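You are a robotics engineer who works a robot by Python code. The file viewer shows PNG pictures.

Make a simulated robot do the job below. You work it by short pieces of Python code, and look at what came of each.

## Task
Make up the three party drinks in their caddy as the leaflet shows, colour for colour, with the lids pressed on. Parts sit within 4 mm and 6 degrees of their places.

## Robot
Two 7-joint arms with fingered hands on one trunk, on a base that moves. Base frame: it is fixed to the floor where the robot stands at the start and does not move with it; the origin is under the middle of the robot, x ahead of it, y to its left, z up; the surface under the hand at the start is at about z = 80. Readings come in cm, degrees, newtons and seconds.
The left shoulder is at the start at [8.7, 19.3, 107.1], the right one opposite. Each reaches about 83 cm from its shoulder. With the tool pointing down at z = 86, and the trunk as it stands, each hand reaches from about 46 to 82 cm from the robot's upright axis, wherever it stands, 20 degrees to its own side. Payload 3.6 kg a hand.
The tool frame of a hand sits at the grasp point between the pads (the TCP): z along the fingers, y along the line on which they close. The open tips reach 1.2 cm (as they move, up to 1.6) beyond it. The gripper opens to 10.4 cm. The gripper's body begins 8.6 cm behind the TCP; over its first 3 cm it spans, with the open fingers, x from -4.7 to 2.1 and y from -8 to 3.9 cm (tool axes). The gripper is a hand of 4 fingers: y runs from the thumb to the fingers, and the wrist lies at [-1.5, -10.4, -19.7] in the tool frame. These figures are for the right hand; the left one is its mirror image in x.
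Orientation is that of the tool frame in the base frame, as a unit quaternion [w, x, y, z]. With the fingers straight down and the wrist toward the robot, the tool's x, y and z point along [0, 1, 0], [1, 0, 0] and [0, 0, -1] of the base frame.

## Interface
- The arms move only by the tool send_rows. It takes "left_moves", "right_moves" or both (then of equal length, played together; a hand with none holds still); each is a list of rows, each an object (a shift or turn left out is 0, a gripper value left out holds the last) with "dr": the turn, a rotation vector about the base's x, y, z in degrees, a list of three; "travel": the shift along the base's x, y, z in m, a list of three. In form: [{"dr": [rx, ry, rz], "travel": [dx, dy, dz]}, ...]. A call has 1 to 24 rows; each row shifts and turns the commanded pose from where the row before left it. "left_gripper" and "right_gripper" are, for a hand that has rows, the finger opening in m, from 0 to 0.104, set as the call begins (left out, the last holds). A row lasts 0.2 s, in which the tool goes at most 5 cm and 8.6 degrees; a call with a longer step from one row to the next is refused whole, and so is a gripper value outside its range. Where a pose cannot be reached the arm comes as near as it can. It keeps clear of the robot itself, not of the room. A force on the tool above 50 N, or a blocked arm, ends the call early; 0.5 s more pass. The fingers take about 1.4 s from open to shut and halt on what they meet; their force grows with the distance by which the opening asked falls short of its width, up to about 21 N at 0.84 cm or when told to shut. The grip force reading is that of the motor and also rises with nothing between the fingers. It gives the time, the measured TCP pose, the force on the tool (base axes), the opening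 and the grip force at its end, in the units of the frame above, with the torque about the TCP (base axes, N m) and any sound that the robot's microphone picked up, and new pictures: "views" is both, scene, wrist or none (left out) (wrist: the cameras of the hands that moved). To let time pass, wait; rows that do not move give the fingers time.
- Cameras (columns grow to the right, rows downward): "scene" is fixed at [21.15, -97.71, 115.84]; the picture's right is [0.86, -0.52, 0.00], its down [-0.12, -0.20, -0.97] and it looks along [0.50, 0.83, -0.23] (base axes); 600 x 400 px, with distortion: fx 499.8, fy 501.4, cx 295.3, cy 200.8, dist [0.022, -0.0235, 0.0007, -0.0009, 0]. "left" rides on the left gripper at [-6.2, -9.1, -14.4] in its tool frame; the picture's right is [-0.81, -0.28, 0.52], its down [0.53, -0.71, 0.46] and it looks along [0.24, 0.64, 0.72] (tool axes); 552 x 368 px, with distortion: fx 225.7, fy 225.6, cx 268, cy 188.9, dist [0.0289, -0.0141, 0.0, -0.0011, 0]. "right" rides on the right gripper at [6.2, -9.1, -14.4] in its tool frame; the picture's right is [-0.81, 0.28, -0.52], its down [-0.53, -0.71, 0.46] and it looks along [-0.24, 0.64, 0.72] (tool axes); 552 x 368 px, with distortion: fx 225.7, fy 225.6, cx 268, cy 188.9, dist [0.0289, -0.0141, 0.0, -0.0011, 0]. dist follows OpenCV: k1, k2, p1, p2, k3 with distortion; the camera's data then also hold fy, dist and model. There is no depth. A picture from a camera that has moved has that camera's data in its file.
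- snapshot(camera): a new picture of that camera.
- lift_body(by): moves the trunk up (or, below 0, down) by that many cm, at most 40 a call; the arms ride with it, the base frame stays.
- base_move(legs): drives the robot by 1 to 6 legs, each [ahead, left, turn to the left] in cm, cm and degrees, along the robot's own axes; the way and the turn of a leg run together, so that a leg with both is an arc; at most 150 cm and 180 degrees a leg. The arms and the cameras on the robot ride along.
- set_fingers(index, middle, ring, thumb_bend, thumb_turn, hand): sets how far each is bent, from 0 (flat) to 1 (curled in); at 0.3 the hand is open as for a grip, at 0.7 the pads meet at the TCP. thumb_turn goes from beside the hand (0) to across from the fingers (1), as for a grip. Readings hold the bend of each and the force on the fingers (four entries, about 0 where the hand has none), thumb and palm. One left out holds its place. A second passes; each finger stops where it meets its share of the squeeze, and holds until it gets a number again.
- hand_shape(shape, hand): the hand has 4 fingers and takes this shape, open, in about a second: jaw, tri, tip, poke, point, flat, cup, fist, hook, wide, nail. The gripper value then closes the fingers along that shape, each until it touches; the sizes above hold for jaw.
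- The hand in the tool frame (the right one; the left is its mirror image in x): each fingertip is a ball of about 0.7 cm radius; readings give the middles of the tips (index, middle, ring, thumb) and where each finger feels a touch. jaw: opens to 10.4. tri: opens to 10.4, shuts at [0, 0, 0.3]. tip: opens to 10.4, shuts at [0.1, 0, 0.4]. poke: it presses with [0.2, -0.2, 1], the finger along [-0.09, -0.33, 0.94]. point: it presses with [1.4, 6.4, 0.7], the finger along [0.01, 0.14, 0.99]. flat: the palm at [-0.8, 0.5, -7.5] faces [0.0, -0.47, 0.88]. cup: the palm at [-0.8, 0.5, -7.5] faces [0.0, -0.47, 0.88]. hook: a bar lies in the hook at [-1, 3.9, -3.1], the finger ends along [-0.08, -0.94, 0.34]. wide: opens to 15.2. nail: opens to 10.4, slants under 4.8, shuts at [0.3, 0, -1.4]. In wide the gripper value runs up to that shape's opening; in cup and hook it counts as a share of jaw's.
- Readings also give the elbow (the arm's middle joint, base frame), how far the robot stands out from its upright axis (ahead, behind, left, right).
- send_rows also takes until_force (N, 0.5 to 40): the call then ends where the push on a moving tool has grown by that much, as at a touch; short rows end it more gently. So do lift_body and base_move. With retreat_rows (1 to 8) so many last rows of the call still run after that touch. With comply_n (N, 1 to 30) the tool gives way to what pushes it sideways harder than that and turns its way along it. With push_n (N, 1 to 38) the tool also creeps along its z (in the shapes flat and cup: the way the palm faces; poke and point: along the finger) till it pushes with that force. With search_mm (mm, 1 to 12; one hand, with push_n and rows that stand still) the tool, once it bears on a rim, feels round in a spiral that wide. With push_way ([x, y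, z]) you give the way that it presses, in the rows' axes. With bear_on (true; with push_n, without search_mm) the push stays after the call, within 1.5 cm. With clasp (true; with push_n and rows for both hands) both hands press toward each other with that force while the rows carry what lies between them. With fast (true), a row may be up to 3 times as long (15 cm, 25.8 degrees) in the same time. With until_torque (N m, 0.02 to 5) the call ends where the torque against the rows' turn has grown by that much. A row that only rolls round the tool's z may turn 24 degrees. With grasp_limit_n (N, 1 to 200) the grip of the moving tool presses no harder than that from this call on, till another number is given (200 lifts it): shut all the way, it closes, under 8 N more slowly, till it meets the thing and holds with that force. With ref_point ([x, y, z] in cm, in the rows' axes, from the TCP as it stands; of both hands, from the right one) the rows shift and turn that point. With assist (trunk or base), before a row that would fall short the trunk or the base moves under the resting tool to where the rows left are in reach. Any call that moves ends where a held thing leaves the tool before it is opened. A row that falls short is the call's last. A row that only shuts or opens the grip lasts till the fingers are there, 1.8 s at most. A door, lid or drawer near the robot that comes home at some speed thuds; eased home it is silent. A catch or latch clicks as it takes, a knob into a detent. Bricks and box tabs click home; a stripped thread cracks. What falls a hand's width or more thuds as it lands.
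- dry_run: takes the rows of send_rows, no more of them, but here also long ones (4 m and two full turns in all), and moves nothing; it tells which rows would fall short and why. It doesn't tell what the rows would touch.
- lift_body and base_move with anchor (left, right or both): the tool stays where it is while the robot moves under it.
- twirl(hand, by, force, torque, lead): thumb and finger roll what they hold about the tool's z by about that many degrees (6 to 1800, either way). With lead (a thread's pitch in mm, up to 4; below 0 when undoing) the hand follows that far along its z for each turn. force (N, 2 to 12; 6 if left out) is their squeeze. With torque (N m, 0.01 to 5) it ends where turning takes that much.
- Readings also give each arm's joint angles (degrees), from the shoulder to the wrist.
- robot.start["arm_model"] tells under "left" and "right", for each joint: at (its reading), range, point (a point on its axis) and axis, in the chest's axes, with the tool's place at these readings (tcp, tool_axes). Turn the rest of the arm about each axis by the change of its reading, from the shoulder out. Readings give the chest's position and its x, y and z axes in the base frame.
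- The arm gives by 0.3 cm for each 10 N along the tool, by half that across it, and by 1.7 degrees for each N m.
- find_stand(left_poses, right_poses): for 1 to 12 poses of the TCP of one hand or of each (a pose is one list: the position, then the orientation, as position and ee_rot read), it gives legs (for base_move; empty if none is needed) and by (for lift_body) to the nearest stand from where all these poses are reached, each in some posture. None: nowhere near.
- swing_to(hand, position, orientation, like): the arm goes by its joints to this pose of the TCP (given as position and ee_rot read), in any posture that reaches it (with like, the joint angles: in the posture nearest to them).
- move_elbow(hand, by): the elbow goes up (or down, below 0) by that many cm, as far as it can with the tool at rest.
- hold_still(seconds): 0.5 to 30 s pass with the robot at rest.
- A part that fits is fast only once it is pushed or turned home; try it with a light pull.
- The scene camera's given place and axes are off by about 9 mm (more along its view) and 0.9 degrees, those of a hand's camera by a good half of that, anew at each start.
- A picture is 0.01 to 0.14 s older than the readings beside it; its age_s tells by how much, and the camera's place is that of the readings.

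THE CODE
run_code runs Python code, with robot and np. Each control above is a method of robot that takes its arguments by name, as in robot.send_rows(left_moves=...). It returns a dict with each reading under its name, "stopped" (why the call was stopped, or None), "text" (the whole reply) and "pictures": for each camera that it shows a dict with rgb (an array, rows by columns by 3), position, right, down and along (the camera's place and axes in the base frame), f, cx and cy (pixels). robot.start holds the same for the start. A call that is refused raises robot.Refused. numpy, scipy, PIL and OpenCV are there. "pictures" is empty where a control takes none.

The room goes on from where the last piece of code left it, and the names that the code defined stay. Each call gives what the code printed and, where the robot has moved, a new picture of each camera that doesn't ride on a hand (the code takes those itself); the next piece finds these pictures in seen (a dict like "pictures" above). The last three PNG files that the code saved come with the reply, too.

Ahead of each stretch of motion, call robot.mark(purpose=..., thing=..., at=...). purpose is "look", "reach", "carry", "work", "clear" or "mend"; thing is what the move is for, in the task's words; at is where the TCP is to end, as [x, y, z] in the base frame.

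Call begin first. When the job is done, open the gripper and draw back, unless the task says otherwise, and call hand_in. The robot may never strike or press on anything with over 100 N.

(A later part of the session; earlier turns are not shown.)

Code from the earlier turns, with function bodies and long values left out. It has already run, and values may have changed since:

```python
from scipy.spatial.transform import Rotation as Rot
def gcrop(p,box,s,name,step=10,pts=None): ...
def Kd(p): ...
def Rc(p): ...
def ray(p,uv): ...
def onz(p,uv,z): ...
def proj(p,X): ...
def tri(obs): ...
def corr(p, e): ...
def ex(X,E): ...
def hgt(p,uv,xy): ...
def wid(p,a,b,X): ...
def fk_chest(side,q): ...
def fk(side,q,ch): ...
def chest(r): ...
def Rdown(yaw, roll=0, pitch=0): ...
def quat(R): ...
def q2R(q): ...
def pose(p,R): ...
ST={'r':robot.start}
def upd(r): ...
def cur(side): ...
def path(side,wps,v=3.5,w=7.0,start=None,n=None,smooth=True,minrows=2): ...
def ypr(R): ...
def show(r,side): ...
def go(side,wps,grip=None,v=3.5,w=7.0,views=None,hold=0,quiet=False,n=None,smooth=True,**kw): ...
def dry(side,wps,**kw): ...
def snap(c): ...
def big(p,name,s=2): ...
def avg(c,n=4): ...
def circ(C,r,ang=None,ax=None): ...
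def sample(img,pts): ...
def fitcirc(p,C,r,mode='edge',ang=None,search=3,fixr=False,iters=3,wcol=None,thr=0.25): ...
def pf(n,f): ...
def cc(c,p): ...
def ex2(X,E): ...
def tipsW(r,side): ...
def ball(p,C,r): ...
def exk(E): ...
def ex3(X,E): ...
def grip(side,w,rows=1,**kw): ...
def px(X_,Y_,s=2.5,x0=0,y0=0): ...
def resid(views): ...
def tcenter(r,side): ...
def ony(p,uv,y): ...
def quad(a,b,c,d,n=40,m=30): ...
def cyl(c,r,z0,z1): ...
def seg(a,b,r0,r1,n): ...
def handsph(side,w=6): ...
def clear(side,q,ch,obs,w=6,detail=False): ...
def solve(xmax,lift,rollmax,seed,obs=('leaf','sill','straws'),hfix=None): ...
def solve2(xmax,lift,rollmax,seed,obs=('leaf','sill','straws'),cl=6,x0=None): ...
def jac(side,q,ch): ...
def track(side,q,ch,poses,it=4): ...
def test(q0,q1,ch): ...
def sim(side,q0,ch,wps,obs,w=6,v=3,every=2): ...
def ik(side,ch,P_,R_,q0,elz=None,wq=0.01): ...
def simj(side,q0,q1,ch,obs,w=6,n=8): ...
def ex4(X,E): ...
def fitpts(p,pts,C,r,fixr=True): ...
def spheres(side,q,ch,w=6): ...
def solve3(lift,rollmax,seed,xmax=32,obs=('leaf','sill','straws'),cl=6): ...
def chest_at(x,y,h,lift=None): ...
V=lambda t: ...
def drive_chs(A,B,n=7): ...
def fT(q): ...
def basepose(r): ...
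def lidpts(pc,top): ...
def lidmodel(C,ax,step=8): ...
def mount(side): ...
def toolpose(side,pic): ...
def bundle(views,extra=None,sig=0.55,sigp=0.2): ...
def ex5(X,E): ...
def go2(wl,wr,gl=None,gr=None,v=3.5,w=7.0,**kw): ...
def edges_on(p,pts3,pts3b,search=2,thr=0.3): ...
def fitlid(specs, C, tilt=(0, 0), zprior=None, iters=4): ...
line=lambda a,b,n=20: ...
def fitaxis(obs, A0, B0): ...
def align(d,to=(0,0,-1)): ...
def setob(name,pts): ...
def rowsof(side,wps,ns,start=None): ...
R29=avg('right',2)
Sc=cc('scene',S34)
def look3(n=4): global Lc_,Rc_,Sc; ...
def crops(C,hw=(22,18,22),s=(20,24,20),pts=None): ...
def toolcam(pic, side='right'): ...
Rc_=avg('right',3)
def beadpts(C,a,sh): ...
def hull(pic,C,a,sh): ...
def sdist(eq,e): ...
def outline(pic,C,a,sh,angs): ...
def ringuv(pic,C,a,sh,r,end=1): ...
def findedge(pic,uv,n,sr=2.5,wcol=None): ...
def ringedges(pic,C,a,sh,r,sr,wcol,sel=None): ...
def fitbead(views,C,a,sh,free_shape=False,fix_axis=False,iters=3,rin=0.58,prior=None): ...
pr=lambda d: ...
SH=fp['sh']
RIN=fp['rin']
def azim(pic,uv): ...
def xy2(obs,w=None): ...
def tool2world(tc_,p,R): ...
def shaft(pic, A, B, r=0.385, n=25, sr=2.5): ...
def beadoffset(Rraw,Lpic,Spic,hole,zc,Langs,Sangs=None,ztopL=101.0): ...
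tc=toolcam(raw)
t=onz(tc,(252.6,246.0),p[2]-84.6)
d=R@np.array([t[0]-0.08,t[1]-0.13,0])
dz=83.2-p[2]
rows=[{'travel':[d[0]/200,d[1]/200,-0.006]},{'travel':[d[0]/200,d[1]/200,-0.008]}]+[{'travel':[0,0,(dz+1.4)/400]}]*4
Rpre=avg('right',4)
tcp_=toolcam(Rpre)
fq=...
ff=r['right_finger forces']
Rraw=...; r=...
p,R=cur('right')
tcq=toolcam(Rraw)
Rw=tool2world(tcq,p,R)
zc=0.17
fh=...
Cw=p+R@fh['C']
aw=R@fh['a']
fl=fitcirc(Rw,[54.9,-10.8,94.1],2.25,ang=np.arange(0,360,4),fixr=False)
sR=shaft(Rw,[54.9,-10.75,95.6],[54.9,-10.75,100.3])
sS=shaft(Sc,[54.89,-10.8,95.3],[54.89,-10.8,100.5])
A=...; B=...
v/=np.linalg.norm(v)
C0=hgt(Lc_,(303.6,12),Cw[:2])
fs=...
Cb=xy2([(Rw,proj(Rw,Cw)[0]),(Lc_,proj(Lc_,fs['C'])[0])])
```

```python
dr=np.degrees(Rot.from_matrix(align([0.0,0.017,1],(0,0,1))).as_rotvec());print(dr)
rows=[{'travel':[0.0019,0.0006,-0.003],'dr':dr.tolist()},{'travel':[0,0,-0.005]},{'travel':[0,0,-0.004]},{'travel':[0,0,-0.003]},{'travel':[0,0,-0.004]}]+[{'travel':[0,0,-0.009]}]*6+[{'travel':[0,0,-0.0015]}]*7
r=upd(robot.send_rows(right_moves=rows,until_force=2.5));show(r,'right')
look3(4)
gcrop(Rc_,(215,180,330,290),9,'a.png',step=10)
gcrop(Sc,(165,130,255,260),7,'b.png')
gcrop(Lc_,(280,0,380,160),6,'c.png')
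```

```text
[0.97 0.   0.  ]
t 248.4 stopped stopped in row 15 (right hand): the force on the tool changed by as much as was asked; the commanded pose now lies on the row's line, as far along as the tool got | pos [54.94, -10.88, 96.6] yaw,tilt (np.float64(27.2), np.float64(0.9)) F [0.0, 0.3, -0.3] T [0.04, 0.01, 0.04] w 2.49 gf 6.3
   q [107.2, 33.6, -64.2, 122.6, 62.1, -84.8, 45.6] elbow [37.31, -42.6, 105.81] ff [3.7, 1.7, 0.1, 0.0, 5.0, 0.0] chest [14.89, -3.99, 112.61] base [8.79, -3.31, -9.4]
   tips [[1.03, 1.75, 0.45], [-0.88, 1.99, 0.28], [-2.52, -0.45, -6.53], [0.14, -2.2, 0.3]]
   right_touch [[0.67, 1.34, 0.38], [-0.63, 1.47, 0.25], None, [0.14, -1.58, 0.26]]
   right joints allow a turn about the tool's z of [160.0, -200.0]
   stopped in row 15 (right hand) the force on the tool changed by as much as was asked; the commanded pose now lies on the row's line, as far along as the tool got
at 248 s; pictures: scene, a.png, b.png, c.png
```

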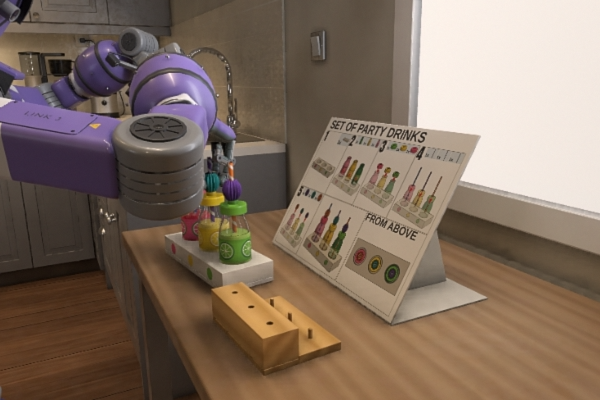

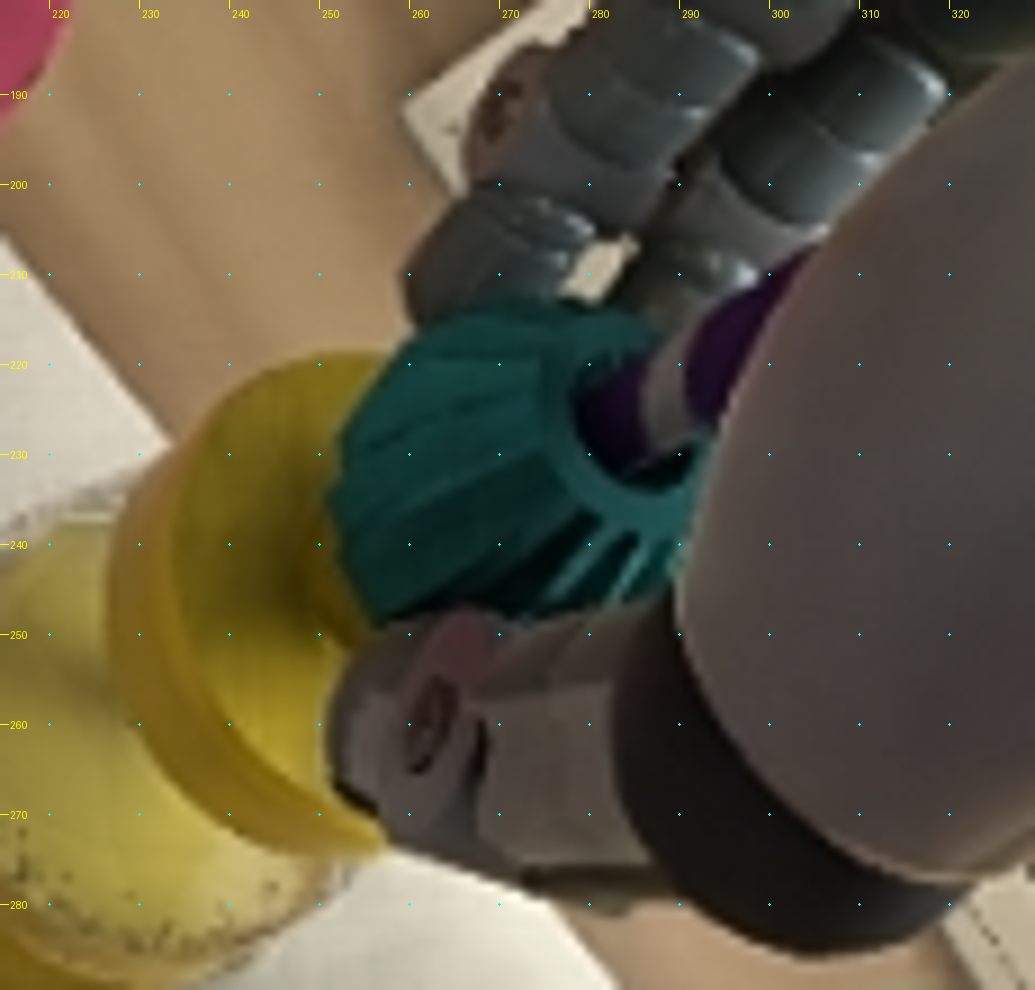

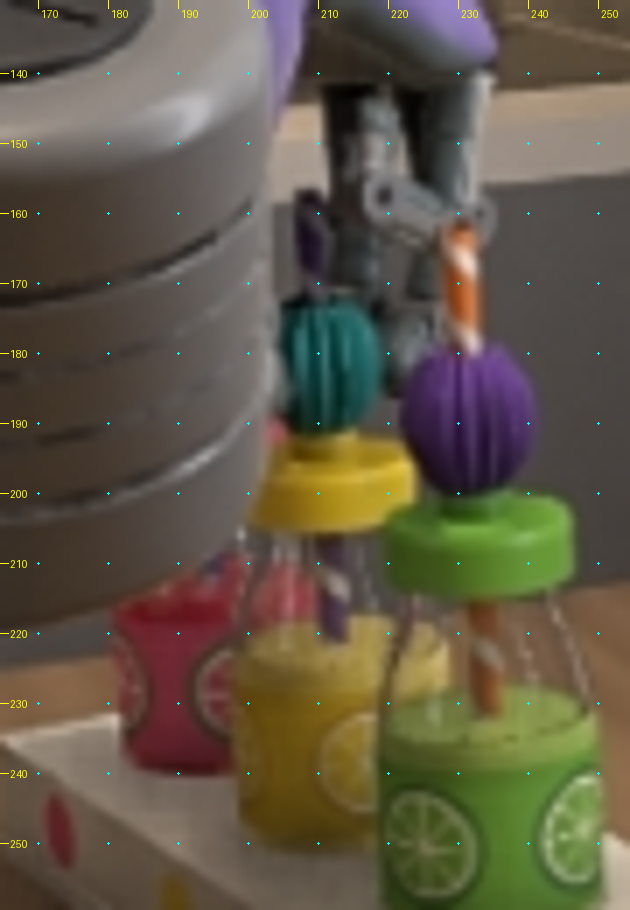

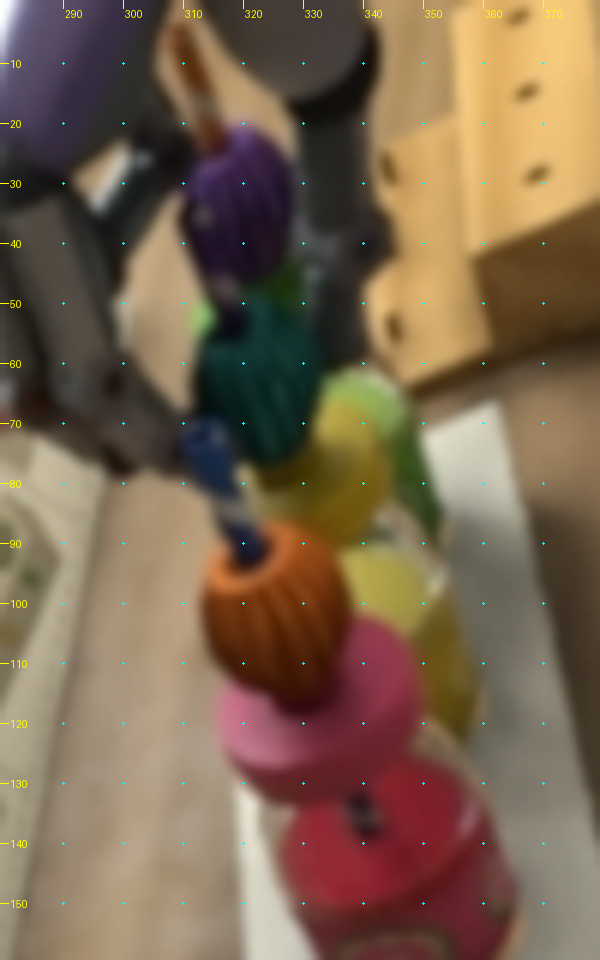

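```python
p,R=cur('right')
Pe=np.array([51.5,-32,112.])
robot.mark(purpose='clear',thing='teal bead',at=Pe.tolist())
r=grip('right',4.4)
p,R=cur('right')
wps=[(p+[0,0,5.5],R),(p+[-0.5,-3.5,10],R),(Pe,Rdown(20))]
sim('right',np.array(ST['r']['right_joint angles']),chest(ST['r']),wps,['sB'],w=4.4,every=2)
r=go('right',wps,hold=1)
look3(8)
gcrop(Sc,(155,135,285,295),6.5,'a.png',step=50)
big(Rc_,'b.png',2)
gcrop(Lc_,(270,0,400,200),5,'c.png',step=50)
```

```text
t 249.8 stopped None | pos [54.94, -10.87, 96.62] yaw,tilt (np.float64(27.2), np.float64(0.9)) F [0.0, 0.0, 0.4] T [0.04, -0.01, 0.01] w 4.3 gf 0.0
   q [107.2, 33.6, -64.2, 122.6, 62.1, -84.8, 45.6] elbow [37.31, -42.6, 105.81] ff [0.0, 0.0, 0.0, 0.0, 0.1, 0.0] chest [14.89, -3.99, 112.61] base [8.79, -3.31, -9.4]
   tips [[0.94, 2.9, 0.38], [-0.89, 2.93, 0.43], [-2.49, -0.72, -5.54], [0.0, -2.93, 0.26]]
   left_mean force [-0.05, 0.0, -0.13]
   right_mean force [-0.1, 0.02, -0.23]
   right joints allow a turn about the tool's z of [160.0, -200.0]
0 [ 55. -11.  97.] err 0.0 [107.  34. -64. 123.  62. -85.  46.] el [ 37. -43. 106.] {'sB': (1.8, 19), 'table': (16.7, 0)}
2 [ 55. -11. 101.] err 0.0 [113.  32. -61. 120.  68. -89.  45.] el [ 38. -42. 109.] {'sB': (2.1, 21), 'table': (21.3, 0)}
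4 [ 55. -14. 106.] err 0.0 [117.  35. -56. 118.  77. -92.  41.] el [ 37. -44. 111.] {'sB': (4.5, 0), 'table': (22.8, 34)}
6 [ 54. -18. 109.] err 0.0 [119.  41. -52. 118.  82. -94.  38.] el [ 35. -46. 112.] {'sB': (6.8, 8), 'table': (22.9, 34)}
8 [ 53. -24. 111.] err 0.0 [120.  49. -48. 117.  86. -96.  33.] el [ 32. -49. 113.] {'sB': (9.2, 0), 'table': (22.9, 34)}
10 [ 52. -30. 112.] err 0.0 [119.  58. -44. 114.  90. -97.  25.] el [ 27. -51. 113.] {'sB': (13.5, 0), 'table': (22.8, 34)}
11 [ 51. -32. 112.] err 0.0 [118.  60. -43. 114.  91. -97.  23.] el [ 26. -52. 113.] {'sB': (14.7, 0), 'table': (22.8, 34)}
t 252.2 stopped None | pos [51.58, -31.94, 112.12] yaw,tilt (np.float64(20.4), np.float64(0.5)) F [0.3, -0.5, -0.4] T [0.02, -0.01, 0.01] w 4.31 gf 0.1
   q [116.1, 59.3, -41.5, 113.6, 90.2, -96.8, 22.6] elbow [26.58, -51.83, 112.44] ff [0.0, 0.0, 0.0, 0.0, 0.0, 0.0] chest [14.72, -4.07, 112.68] base [8.79, -3.31, -9.3]
   tips [[0.94, 2.9, 0.38], [-0.89, 2.93, 0.43], [-2.49, -0.72, -5.54], [0.0, -2.93, 0.26]]
   right joints allow a turn about the tool's z of [100.0, -130.0]
at 252 s; pictures: scene, a.png, b.png, c.png
```

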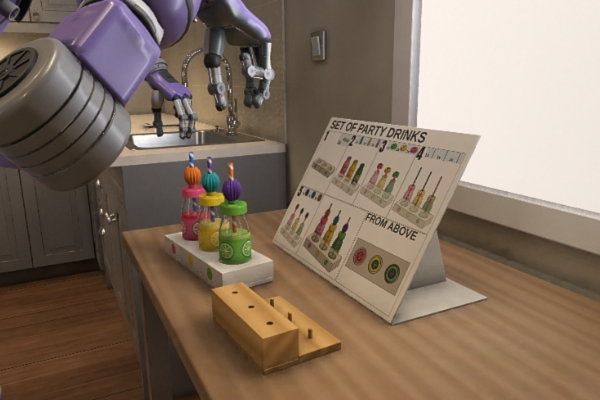

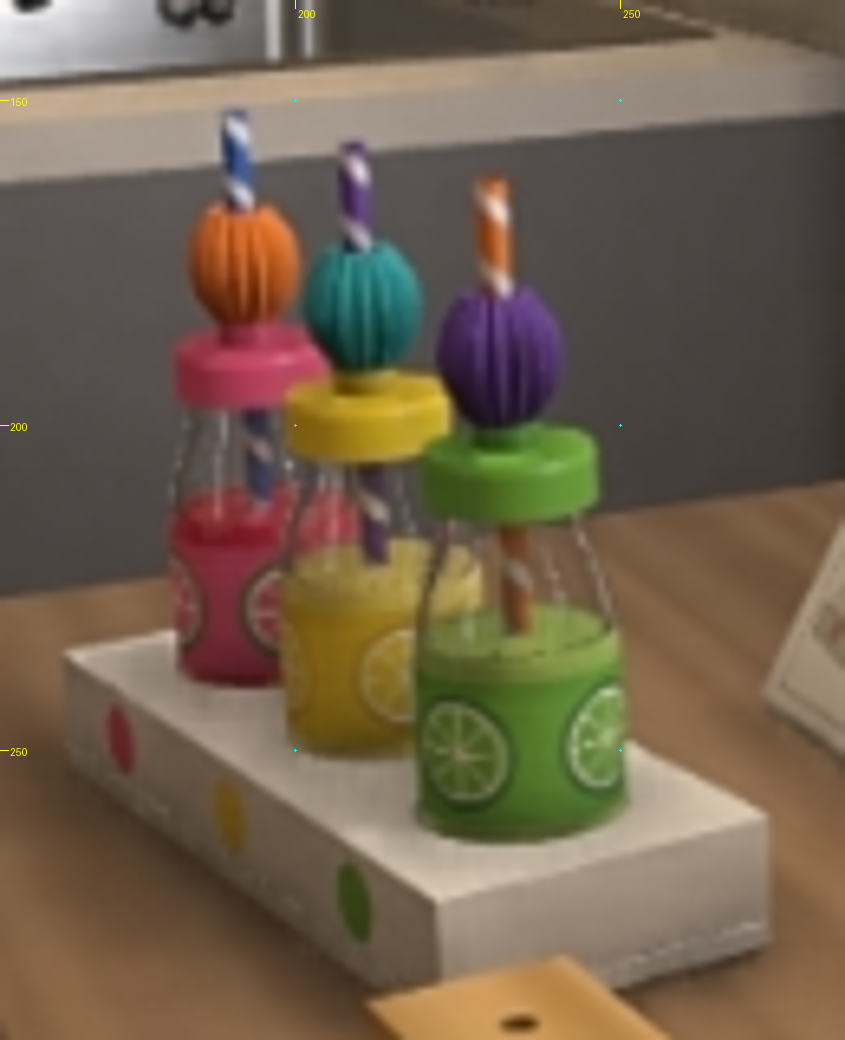

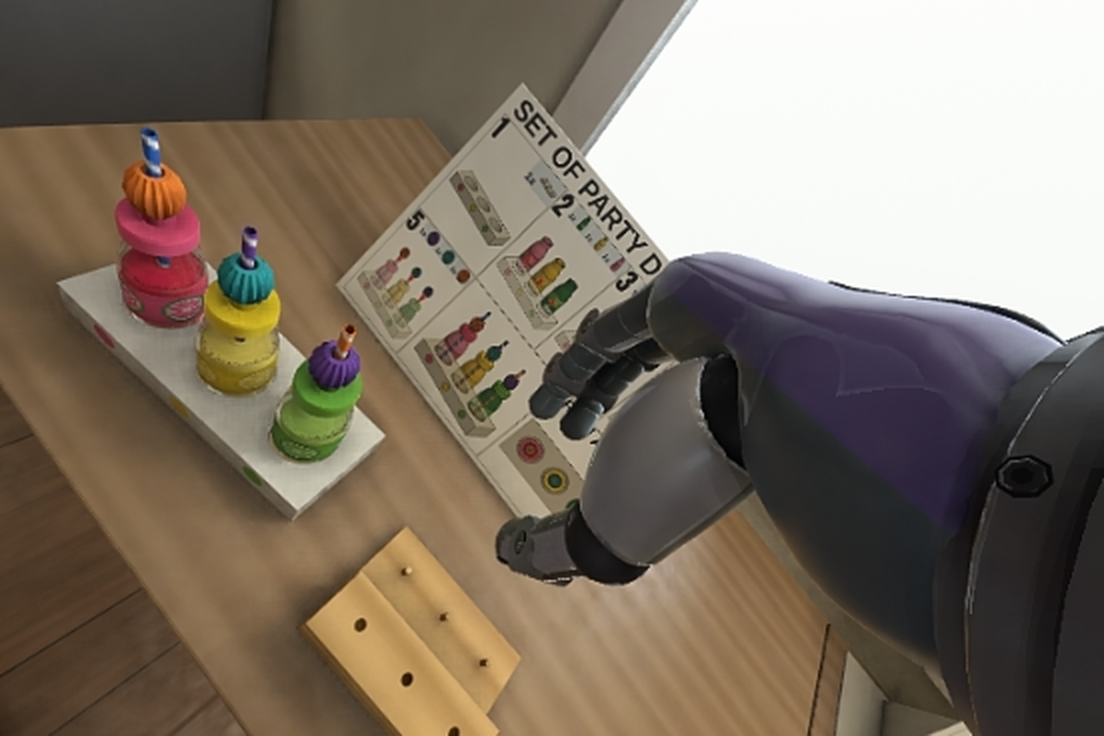

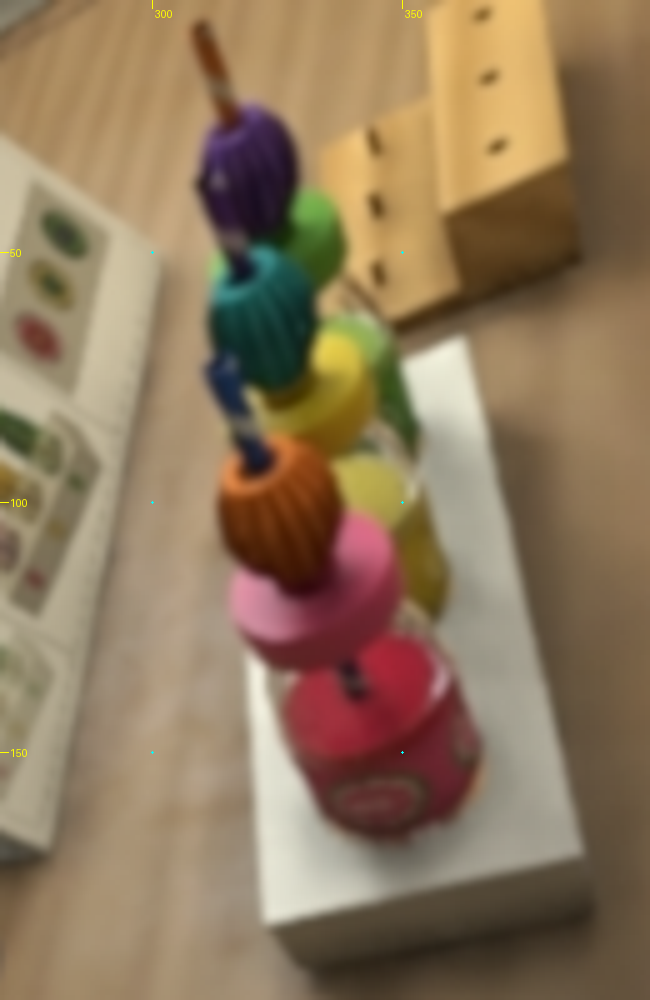

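```python
axes={'pink':[54.33,-2.68],'yellow':[54.89,-10.81],'green':[55.62,-19.06]}
ptsR=[];ptsS=[]
for k,xy in axes.items():
    P=np.r_[line(np.r_[xy,89],np.r_[xy,101.25],8)]
    ptsR+=list(proj(Rc_,P));ptsS+=list(proj(Sc,P))
    ptsS+=list(outline(Sc,np.r_[xy,96.55],[0,0,1],SH,np.arange(0,360,15))[0]);ptsR+=list(outline(Rc_,np.r_[xy,96.55],[0,0,1],SH,np.arange(0,360,15))[0])
    ptsS+=list(proj(Sc,circ(np.r_[xy,94.1],2.25,np.arange(0,360,20))));ptsR+=list(proj(Rc_,circ(np.r_[xy,94.1],2.25,np.arange(0,360,20))))
gcrop(Sc,(172,142,258,240),11,'a.png',step=50,pts=ptsS)
gcrop(Rc_,(40,50,200,240),6,'b.png',step=50,pts=ptsR)
gcrop(R29,(105,35,265,165),7,'c.png',step=500)
for k,s,rr in (('pink',(190.9,151.6),(74.3,66)),('yellow',(209.0,156.7),(124.3,115.3)),('green',(230.3,162),(174.3,164.3))):
    print(k,tri([(Sc,s),(Rc_,rr)]))
print(ST['r']['left_position'],ST['r']['left_grip_width'],ST['r']['right_position'],ST['r']['right_grip_width'])
```

```text
pink (array([ 54.3 ,  -2.81, 101.21]), [array([-0.4,  0.1]), array([ 0.8, -0. ])])
yellow (array([ 54.93, -10.78, 101.15]), [array([-0.4,  0.2]), array([ 0.8, -0.1])])
green (array([ 55.51, -19.12, 101.24]), [array([-0.5,  0.2]), array([ 0.7, -0.2])])
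[57.04, 17.2, 103.13] 6.35 [51.58, -31.94, 112.12] 4.31
at 252 s; pictures: a.png, b.png, c.png
```

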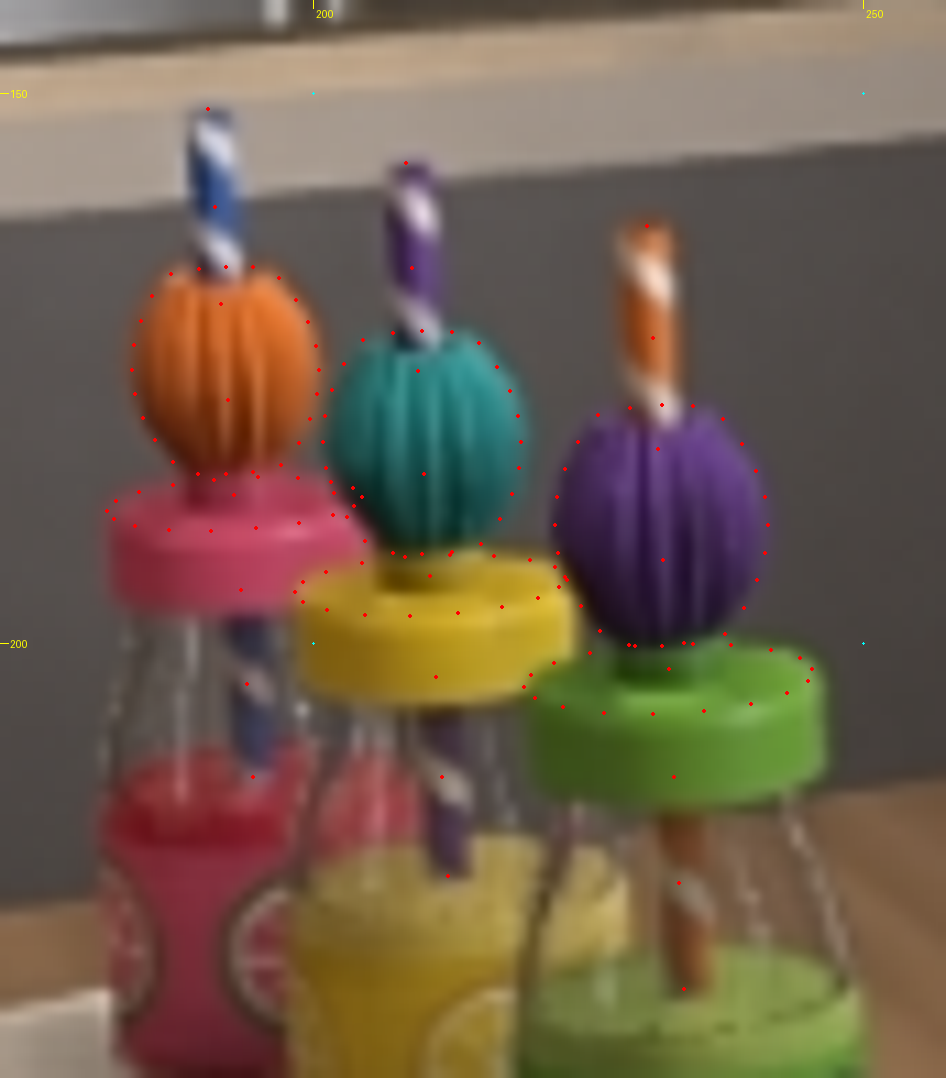

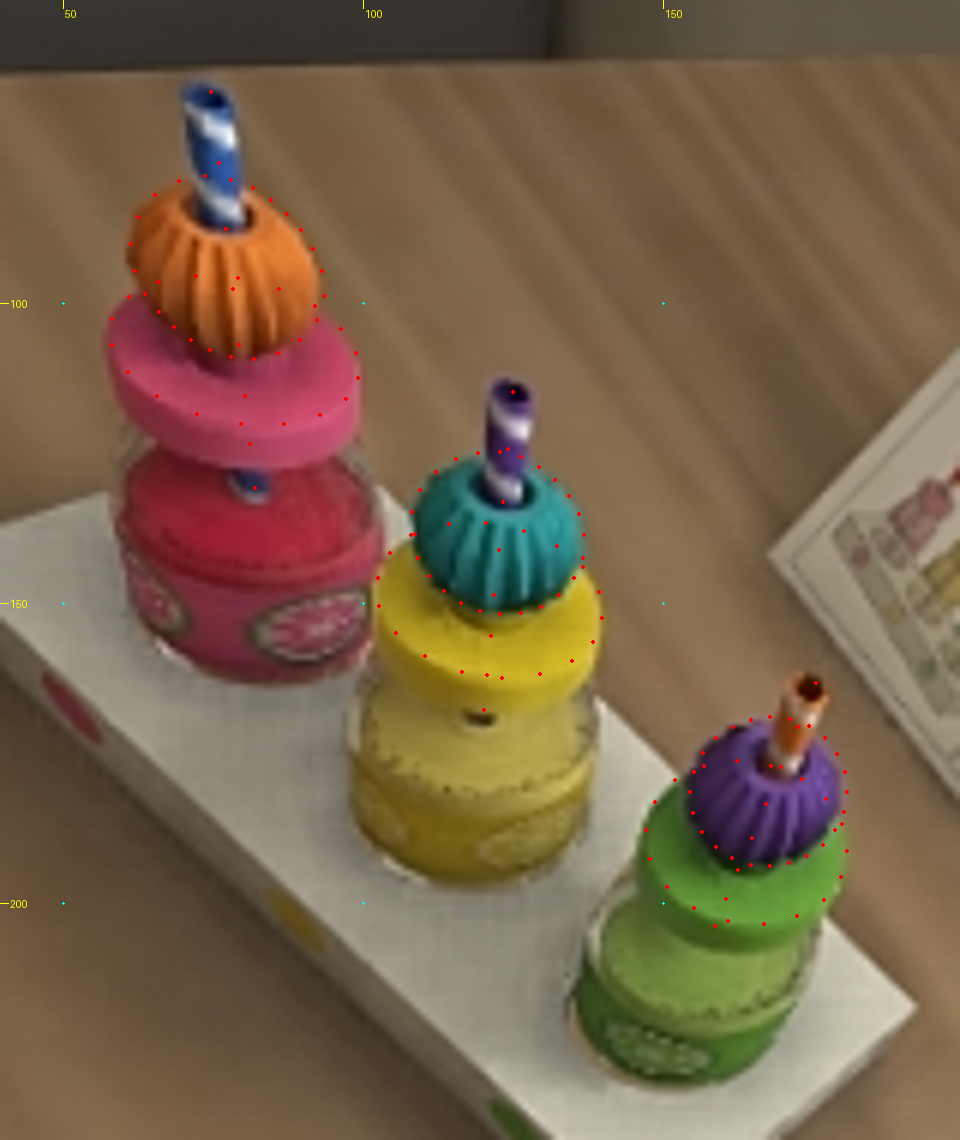

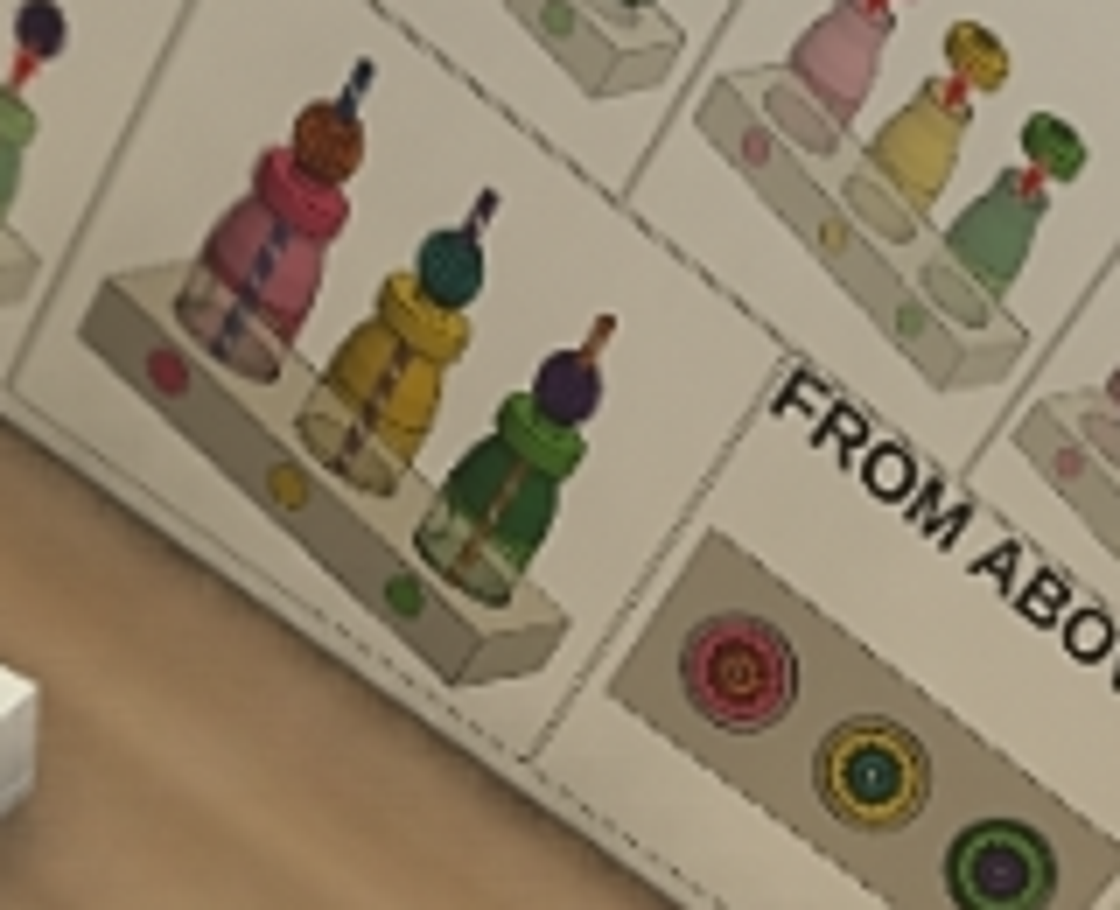

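Request:
hand_in()

```text
Handed in.
```

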